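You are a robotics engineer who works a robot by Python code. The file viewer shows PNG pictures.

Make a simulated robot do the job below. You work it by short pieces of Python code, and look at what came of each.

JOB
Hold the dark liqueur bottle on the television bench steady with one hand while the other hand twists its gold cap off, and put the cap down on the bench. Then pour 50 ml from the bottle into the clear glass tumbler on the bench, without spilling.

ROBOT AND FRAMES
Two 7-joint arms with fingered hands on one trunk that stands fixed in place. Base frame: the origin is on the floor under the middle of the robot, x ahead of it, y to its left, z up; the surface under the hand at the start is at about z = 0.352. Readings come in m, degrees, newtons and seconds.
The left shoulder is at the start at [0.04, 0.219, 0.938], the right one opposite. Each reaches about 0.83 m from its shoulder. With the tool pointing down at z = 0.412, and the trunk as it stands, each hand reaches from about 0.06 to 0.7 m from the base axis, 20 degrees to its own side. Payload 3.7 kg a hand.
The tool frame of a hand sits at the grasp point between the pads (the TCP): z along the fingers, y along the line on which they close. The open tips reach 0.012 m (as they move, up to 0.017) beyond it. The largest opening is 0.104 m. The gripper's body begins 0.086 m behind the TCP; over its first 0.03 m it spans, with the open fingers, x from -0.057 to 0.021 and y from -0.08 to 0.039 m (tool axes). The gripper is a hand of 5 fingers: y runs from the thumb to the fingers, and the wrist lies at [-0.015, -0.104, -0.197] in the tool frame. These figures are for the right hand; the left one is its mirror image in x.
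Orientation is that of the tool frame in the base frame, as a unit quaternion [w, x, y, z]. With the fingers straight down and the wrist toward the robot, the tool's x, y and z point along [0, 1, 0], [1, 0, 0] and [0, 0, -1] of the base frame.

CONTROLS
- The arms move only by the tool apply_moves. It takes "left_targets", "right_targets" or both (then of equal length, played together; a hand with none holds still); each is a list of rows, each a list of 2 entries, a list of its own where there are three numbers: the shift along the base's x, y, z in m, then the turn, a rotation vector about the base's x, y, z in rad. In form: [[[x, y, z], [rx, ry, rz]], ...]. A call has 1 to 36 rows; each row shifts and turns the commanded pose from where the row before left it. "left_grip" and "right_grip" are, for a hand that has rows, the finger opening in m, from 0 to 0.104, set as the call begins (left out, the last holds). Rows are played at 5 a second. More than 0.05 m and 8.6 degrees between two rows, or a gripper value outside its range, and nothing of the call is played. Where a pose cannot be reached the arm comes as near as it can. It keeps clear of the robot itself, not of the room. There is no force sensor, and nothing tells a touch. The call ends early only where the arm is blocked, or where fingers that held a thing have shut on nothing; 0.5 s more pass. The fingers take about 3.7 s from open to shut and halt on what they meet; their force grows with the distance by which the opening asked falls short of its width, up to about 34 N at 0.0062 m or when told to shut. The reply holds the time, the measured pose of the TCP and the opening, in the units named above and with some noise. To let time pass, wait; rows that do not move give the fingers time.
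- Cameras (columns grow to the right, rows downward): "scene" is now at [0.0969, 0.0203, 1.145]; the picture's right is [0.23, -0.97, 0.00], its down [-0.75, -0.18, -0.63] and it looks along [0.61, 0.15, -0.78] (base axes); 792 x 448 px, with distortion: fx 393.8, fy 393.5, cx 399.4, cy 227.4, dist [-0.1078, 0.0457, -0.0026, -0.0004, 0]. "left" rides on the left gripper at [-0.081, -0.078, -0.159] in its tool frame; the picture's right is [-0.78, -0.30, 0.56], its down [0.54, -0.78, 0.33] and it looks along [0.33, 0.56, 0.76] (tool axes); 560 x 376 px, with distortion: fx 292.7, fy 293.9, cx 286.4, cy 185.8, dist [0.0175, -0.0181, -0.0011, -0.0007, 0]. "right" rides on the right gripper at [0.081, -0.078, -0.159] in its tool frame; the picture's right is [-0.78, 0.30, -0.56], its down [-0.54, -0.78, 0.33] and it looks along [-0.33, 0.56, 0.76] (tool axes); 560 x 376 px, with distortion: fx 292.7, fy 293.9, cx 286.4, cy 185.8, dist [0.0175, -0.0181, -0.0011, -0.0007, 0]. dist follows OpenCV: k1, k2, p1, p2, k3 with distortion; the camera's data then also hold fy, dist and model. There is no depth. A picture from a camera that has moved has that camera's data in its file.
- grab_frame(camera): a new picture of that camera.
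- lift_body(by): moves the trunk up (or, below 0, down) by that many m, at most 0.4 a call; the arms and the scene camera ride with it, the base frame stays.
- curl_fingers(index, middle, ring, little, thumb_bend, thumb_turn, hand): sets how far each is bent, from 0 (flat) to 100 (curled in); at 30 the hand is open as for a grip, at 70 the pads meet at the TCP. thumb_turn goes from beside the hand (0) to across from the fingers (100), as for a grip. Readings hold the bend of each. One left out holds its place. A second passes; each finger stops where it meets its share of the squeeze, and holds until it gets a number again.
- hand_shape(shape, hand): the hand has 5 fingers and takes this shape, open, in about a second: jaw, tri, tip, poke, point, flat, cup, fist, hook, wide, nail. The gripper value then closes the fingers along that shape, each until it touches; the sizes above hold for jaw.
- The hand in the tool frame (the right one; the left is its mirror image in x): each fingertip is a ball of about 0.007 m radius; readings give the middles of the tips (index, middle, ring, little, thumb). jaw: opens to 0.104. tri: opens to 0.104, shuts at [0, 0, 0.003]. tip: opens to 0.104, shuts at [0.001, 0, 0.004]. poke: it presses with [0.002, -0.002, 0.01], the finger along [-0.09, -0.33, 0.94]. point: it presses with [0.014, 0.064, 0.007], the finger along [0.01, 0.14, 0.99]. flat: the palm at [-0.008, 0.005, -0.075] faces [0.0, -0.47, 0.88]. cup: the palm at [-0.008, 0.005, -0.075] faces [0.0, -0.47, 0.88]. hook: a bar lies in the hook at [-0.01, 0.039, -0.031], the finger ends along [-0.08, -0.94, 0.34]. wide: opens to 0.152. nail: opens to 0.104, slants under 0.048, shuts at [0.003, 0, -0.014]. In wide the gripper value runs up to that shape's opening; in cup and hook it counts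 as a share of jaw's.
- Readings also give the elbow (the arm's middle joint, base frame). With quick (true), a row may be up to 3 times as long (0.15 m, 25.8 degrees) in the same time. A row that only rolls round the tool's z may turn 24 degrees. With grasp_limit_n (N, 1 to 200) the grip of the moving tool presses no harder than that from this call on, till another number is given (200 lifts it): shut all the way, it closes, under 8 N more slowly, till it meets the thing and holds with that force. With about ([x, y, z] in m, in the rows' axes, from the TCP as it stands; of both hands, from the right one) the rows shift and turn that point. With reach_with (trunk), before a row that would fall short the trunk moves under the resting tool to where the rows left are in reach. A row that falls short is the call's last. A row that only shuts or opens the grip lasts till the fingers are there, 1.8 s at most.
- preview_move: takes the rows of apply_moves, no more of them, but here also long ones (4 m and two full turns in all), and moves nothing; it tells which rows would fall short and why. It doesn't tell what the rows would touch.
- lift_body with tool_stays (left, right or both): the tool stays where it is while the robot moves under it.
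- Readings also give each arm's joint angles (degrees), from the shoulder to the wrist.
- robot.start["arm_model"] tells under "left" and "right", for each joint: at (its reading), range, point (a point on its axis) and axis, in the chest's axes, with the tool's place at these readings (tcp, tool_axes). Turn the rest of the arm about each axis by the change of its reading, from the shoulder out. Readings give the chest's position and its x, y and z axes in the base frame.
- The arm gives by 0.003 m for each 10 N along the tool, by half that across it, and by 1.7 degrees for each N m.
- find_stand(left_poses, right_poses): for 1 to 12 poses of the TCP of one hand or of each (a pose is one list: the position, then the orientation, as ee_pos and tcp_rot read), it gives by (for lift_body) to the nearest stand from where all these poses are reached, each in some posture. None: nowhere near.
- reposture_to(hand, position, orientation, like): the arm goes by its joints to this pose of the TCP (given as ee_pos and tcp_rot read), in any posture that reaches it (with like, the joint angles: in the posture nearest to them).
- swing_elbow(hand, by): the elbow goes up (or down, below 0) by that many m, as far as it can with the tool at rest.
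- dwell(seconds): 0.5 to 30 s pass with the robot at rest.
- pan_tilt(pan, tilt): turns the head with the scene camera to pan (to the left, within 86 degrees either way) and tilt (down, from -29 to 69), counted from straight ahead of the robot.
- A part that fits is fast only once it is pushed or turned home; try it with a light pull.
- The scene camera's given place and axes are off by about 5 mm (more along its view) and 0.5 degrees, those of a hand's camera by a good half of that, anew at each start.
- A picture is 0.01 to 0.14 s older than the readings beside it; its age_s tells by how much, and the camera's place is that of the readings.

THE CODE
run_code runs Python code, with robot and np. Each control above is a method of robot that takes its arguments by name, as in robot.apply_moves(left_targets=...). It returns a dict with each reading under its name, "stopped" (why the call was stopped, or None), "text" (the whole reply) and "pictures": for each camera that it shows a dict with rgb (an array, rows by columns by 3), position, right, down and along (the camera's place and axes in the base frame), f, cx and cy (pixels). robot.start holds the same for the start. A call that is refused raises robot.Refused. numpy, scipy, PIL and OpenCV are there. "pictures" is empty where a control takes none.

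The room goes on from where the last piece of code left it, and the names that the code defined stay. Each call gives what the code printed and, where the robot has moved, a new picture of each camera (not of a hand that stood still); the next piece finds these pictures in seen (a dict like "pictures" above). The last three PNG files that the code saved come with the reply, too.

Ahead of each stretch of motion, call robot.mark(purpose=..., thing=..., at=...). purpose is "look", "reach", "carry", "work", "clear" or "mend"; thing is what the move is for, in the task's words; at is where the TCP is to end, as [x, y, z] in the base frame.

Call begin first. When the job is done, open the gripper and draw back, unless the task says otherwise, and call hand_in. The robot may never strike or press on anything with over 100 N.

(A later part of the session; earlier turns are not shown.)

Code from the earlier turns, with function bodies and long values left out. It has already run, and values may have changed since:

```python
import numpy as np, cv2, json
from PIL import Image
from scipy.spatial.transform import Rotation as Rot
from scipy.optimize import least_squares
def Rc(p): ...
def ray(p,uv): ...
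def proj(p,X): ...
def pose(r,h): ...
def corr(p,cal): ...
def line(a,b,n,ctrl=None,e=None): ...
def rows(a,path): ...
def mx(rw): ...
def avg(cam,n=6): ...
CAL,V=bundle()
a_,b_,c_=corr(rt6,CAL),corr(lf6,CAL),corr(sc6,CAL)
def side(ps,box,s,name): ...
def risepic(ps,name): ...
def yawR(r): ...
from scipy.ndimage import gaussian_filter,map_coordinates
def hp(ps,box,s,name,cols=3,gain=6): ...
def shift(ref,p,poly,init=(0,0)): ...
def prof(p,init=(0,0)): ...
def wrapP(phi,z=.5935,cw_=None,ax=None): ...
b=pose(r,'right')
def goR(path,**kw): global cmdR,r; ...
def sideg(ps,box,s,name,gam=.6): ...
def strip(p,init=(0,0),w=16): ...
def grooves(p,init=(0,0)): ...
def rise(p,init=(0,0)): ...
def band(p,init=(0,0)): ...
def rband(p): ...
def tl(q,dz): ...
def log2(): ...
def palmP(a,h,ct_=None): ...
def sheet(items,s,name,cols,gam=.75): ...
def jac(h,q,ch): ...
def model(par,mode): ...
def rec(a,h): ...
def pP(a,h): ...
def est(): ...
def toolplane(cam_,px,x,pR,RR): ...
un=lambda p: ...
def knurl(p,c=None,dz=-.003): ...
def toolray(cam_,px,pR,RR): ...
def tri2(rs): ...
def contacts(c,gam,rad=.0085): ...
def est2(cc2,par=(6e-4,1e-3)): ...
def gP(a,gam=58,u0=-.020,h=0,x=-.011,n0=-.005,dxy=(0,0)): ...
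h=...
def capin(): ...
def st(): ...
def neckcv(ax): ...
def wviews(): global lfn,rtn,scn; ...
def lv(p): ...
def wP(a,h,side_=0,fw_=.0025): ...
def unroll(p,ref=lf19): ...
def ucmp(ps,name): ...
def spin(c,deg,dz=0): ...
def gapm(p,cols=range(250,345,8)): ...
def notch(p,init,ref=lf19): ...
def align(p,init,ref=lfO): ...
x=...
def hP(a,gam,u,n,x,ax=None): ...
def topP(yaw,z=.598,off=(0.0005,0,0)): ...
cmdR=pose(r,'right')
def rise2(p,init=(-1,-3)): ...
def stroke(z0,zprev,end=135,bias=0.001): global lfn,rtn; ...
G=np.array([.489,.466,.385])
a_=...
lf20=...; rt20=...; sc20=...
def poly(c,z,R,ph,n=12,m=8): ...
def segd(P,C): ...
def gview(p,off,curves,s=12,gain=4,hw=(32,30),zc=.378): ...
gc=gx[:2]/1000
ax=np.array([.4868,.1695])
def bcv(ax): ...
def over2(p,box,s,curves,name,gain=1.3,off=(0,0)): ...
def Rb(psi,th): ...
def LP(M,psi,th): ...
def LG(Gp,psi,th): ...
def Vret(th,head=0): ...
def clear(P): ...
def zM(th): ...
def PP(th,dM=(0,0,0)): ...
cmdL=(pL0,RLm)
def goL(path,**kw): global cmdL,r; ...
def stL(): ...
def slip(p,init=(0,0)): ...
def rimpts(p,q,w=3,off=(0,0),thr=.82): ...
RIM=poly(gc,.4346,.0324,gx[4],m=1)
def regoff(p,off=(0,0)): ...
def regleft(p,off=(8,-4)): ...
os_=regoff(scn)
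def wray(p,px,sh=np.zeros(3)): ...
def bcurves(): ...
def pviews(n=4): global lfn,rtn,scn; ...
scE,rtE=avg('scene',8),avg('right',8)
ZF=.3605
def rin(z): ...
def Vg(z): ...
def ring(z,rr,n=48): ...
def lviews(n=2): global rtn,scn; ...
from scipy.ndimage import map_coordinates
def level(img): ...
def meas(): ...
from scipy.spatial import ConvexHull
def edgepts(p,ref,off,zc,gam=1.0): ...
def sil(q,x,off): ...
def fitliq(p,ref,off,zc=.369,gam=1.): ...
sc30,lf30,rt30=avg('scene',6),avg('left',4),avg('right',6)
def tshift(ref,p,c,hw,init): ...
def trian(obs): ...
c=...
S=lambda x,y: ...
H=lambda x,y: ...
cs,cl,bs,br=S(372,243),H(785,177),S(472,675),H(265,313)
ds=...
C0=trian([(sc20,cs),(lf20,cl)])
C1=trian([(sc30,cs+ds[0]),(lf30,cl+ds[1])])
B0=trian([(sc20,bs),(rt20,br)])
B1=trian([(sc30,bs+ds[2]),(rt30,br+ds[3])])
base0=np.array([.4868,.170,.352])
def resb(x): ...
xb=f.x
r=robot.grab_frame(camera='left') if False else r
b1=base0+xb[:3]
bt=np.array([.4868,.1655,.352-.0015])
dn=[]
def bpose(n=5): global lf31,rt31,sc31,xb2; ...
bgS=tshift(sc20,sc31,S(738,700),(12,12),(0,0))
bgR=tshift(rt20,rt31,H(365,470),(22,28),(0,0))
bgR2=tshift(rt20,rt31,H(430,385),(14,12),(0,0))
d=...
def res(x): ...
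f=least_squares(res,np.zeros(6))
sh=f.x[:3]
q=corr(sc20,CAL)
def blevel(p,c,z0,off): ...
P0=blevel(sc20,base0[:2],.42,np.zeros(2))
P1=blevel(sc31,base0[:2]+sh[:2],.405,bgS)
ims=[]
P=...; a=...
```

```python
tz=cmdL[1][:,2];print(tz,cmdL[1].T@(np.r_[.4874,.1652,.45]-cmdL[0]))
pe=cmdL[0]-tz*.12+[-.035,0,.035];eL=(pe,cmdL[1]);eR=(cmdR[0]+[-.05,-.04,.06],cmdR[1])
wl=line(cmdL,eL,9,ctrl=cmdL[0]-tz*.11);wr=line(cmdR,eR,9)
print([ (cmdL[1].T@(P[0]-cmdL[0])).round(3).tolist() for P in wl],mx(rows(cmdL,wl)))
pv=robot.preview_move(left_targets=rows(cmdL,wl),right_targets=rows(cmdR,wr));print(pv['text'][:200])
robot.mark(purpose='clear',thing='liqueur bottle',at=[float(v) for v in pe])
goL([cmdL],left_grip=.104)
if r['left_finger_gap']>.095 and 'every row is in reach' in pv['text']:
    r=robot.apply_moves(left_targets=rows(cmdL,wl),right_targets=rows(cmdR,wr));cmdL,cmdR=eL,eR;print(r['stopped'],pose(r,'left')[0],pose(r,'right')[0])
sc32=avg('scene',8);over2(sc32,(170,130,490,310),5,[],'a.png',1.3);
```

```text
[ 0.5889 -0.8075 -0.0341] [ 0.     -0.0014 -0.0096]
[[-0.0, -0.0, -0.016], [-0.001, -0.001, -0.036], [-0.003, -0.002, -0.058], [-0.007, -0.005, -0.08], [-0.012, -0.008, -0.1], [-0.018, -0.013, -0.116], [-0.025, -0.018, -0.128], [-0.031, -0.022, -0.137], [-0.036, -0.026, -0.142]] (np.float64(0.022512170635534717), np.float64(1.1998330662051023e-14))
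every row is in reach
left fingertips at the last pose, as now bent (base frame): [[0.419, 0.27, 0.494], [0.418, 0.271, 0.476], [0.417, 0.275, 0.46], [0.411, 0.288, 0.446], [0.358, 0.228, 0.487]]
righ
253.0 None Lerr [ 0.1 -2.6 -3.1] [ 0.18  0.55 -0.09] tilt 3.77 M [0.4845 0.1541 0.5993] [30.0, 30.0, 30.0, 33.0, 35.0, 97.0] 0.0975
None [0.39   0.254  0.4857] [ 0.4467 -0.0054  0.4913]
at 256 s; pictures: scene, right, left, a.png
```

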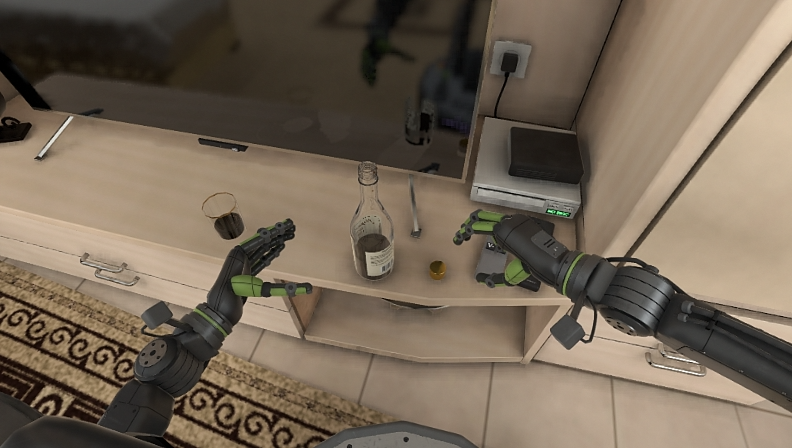

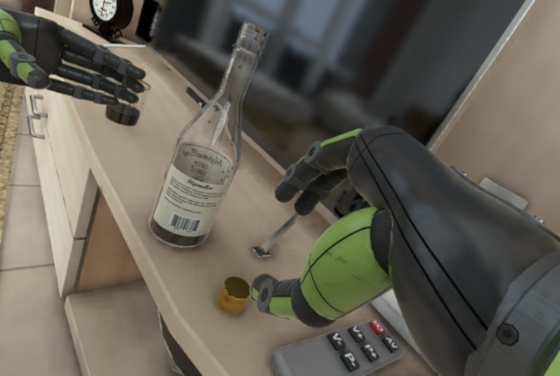

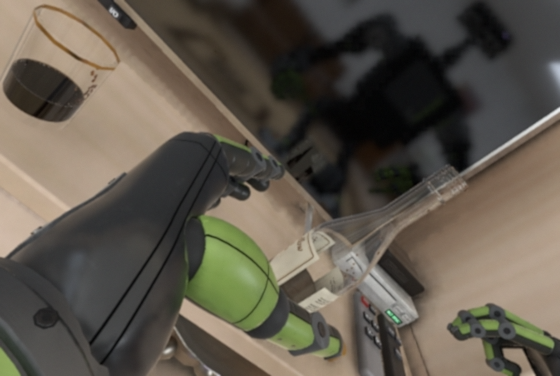

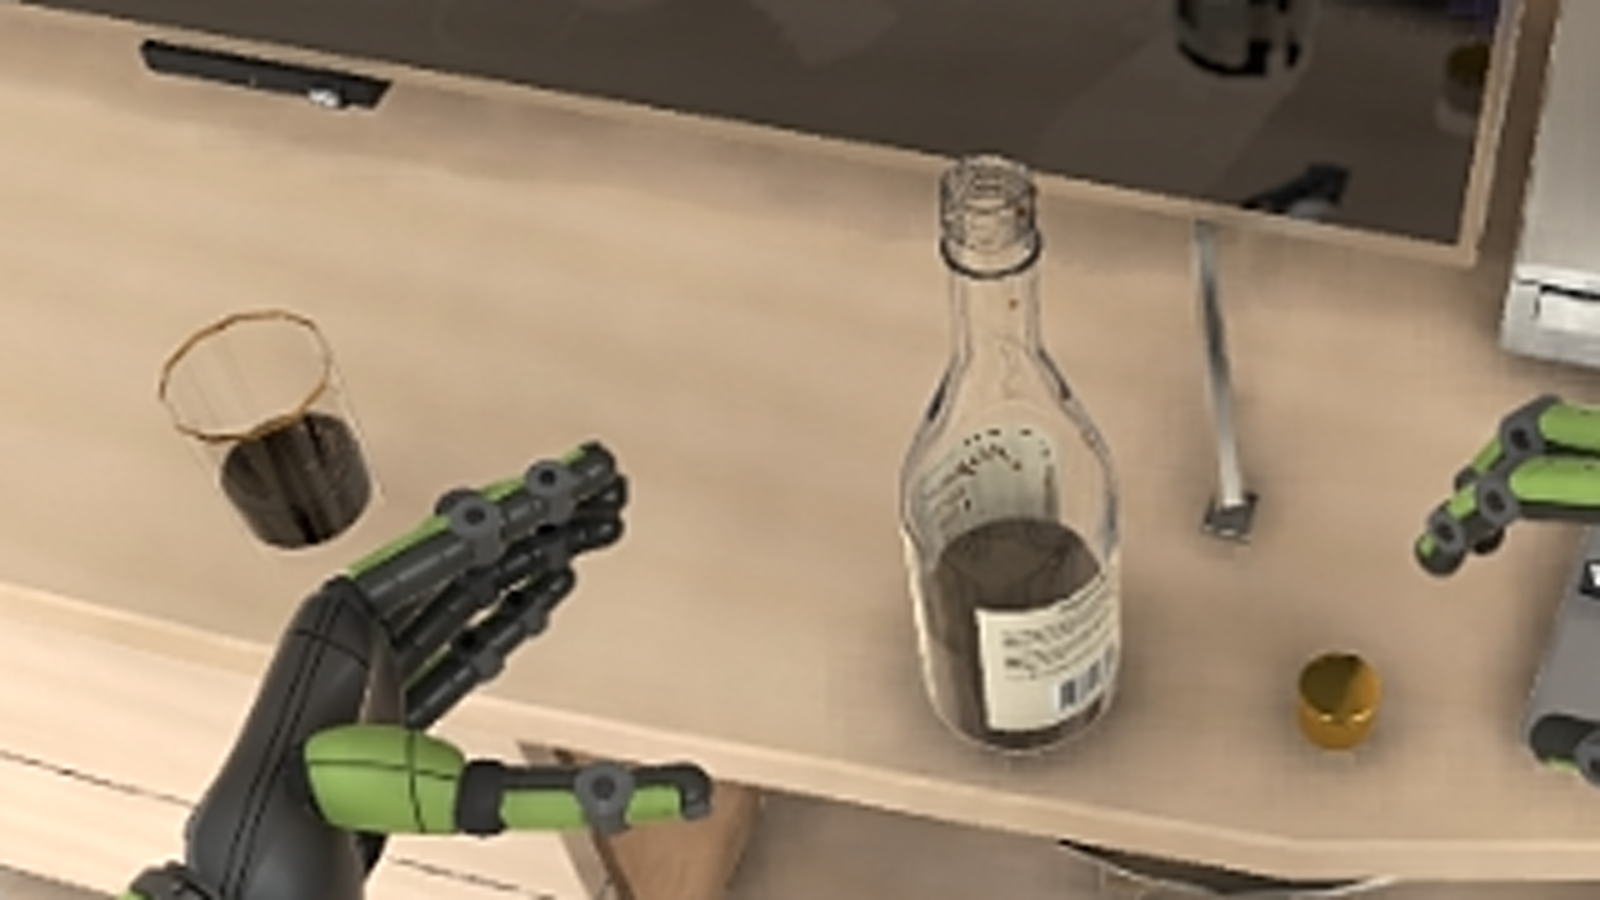

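```python
lf32=avg('left',8);ol_=regoff(lf32);ol_=regoff(lf32,ol_);print(ol_)
a=over2(lf32,(0,0,135,140),7,[],None,1.4);b=over2(lf32,(0,0,135,140),7,[ring(ZF,rin(ZF),36),ring(.384,rin(.384),36),RIM],None,1.4,ol_)
Image.fromarray(np.hstack([a,b])).save('a.png')
q=corr(lf32,CAL);c=proj(q,np.r_[gc,.372])[0]+ol_;G=lf32['rgbf'].mean(2);P=[]
for an in np.radians(np.arange(0,360,4)):
    s=np.arange(22,46,.1);uv=c+s[:,None]*[np.cos(an),np.sin(an)];g=gaussian_filter(map_coordinates(G,[uv[:,1],uv[:,0]],order=3,mode='nearest'),6,order=1);P.append(uv[np.argmax(g)])
P=np.array(P);ax=np.diff(proj(q,[np.r_[gc,.36],np.r_[gc,.38]]),axis=0)[0];ax/=np.linalg.norm(ax);lat=np.array([-ax[1],ax[0]])
def rs(x):
    E=ConvexHull(sil(q,x,ol_+lat*x[3])).equations;return (P@E[:,:2].T+E[:,2]).max(1)
f=least_squares(rs,[ZF,.384,.0255,0],loss='cauchy',f_scale=.25,x_scale=[.001,.001,.001,1]);x=f.x;h=x[1]-x[0];a_=x[2];b_=a_+.05*h
print(x.round(4),h,1e6*np.pi*h*(a_*a_+a_*b_+b_*b_)/3,Vg(x[1]),np.median(abs(f.fun)))
fitliq(sc32,scE,os_,.372);
```

```text
Traceback (most recent call last):
  File "code144", line 1, in <module>
    lf32=avg('left',8);ol_=regoff(lf32);ol_=regoff(lf32,ol_);print(ol_)
                           ~~~~~~^^^^^^
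  File "code126", line 12, in regoff
    q=corr(p,CAL);P=rimpts(p,q,3,off);f=least_squares(lambda x:segd(P,proj(q,RIM)+x),np.array(off)+.01,loss='soft_l1',f_scale=.3);return f.x
                                        ~~~~~~~~~~~~~^^^^^^^^^^^^^^^^^^^^^^^^^^^^^^^^^^^^^^^^^^^^^^^^^^^^^^^^^^^^^^^^^^^^^^^^^^^^
  File "code126", line 12, in <lambda>
    q=corr(p,CAL);P=rimpts(p,q,3,off);f=least_squares(lambda x:segd(P,proj(q,RIM)+x),np.array(off)+.01,loss='soft_l1',f_scale=.3);return f.x
                                                               ~~~~^^^^^^^^^^^^^^^^^
  File "code120", line 13, in segd
    A=C;B=np.roll(C,-1,0);e=B-A;s=np.clip(((P[:,None]-A)*e).sum(2)/((e*e).sum(1)+1e-12),0,1);dv=P[:,None]-A-s[...,None]*e;dd=np.linalg.norm(dv,axis=2);i=dd.argmin(1);j=np.arange(len(P))
                                            ~~~~~~~~~^~
ValueError: operands could not be broadcast together with shapes (0,1) (12,2)
at 259 s; pictures: none, as the robot has not moved
```

```python
q=corr(lf32,CAL)
a=over2(lf32,(0,0,135,140),7,[],None,1.4);b=over2(lf32,(0,0,135,140),7,[ring(ZF,rin(ZF),36),ring(.384,rin(.384),36),ring(.4346,.032,60)],None,1.4)
Image.fromarray(np.hstack([a,b])).save('a.png');print(proj(q,RIM).round(1))
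fitliq(sc32,scE,os_,.372);
```

```text
[[ 98.4  37.7]
 [ 79.3  23.1]
 [ 58.1  11.8]
 [ 39.6   7. ]
 [ 30.   11.3]
 [ 33.6  24.7]
 [ 50.6  42.9]
 [ 74.7  59.6]
 [ 97.3  69.4]
 [112.1  70.6]
 [116.8  64.1]
 [111.7  52.3]]
scene gam 1.0 floor 0.3612 level 0.3824 r 0.0254 lat -0.06  h 21.2 V 44.7  rms 0.29 n 90
at 259 s; pictures: a.png
```

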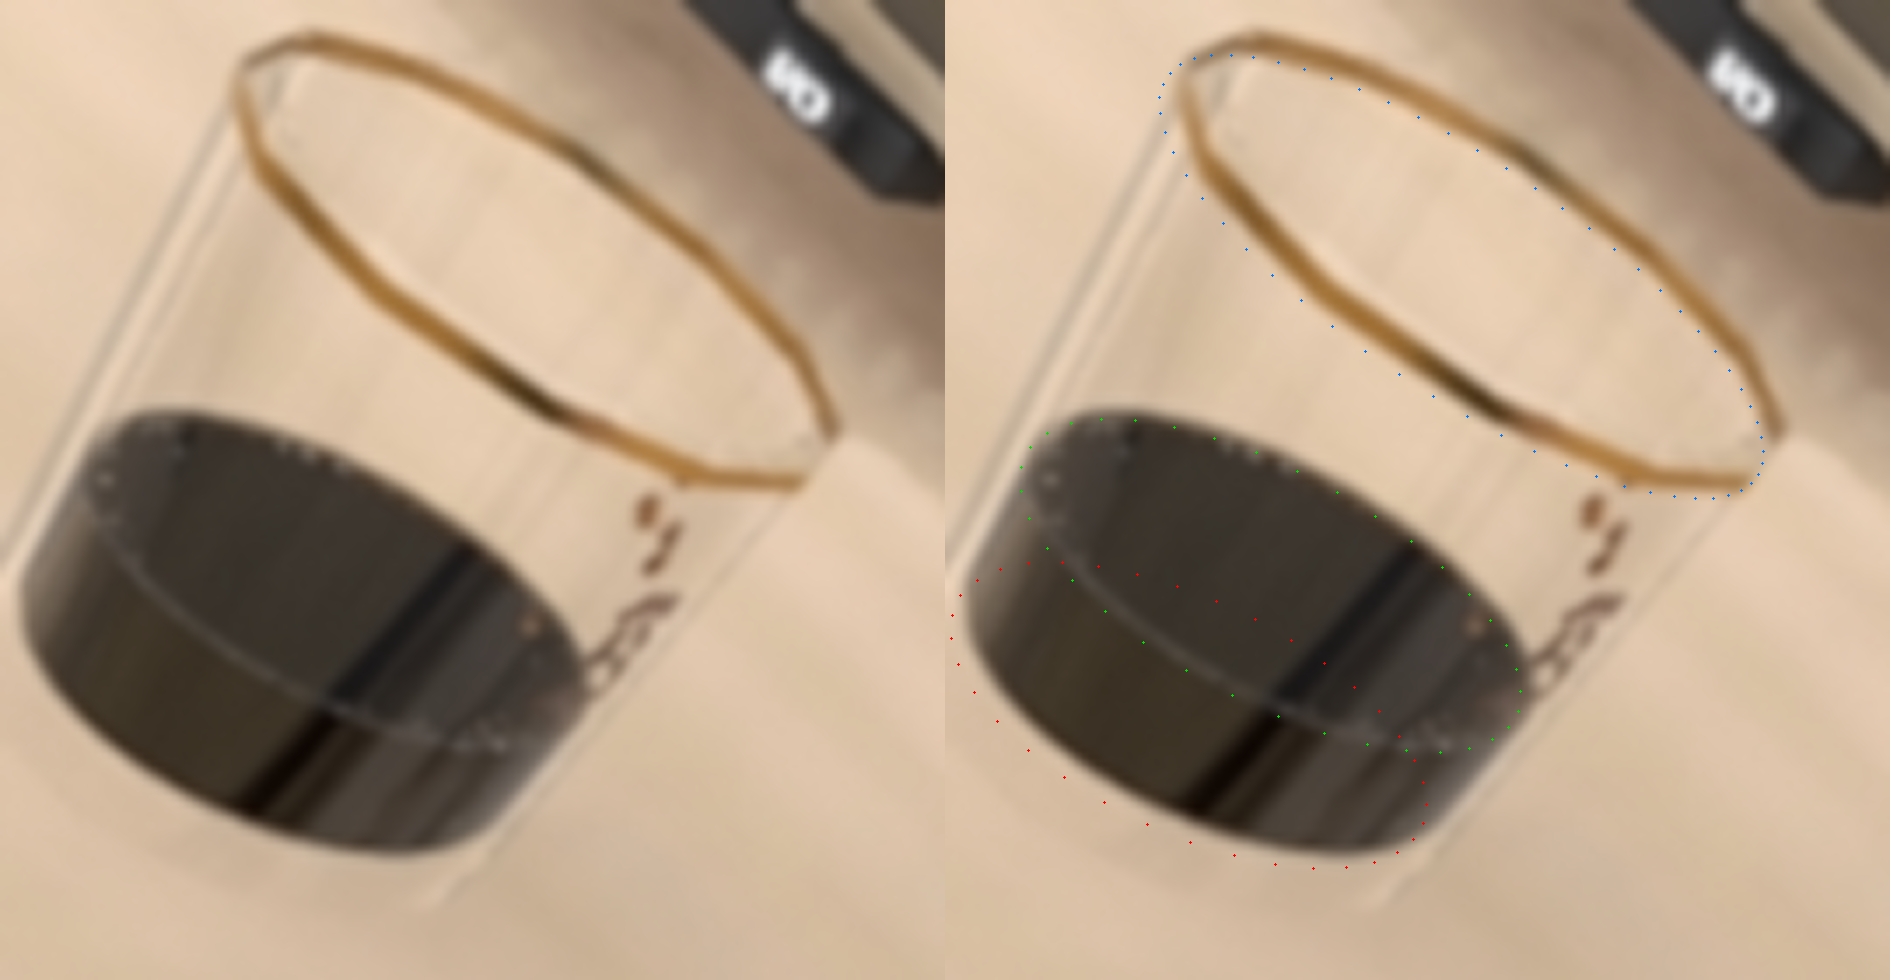

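```python
V7=np.array([(705,252),(572,152),(418,73),(305,40),(240,75),(258,165),(385,296),(548,410),(700,476),(800,483),(835,433),(802,352)])/7-.5
ol_=(V7-proj(q,RIM)).mean(0);print(ol_,(V7-proj(q,RIM)-ol_).round(1).T)
sc_=np.sqrt(((V7-V7.mean(0))**2).sum()/((proj(q,RIM)-proj(q,RIM).mean(0))**2).sum());print('scale',sc_)
c=proj(q,np.r_[gc,.372])[0]+ol_
for gam in (1,2.2):
    G=lf32['rgbf'].mean(2)**gam;P=[]
    for an in np.radians(np.arange(0,360,4)):
        s=np.arange(22,46,.1);uv=c+s[:,None]*[np.cos(an),np.sin(an)];g=gaussian_filter(map_coordinates(G,[uv[:,1],uv[:,0]],order=3,mode='nearest'),6,order=1);P.append(uv[np.argmax(g)])
    P=np.array(P);ax=np.diff(proj(q,[np.r_[gc,.36],np.r_[gc,.38]]),axis=0)[0];ax/=np.linalg.norm(ax);lat=np.array([-ax[1],ax[0]])
    def rs(x):
        E=ConvexHull(sil(q,x,ol_+lat*x[3])).equations;return (P@E[:,:2].T+E[:,2]).max(1)
    f=least_squares(rs,[ZF,.384,.0255,0],loss='cauchy',f_scale=.25,x_scale=[.001,.001,.001,1]);x=f.x;h=x[1]-x[0];a_=x[2];b_=a_+.05*h
    print(x.round(4),round(h,4),round(1e6*np.pi*h*(a_*a_+a_*b_+b_*b_)/3,1),round(Vg(x[1]),1),np.median(abs(f.fun)).round(2))
q=corr(sc20,CAL);blevel(sc32,base0[:2]+sh[:2],.405,tshift(sc20,sc32,S(738,700),(9,9),(0,0)));
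```

```text
[ 2.4966 -1.8647] [[-0.7 -0.6 -1.4  0.9  1.3  0.2  1.4  0.6 -0.3 -0.8 -0.5 -0.2]
 [-0.4 -0.1  0.   0.1  0.7  0.3  0.7  0.3 -0.1 -0.2 -0.9 -0.6]]
scale 0.9857007123923439
[ 0.3611  0.382   0.0261 -0.3902] 0.0209 46.6 45.8 0.13
[ 0.3608  0.3824  0.0263 -0.3898] 0.0216 48.7 46.6 0.12
[ 0.4055  0.0334 -0.3728] 0.22 [ 0.4096 -0.2289]
at 259 s; pictures: none, as the robot has not moved
```

Request:
hand_in()

```text
Handed in.
```

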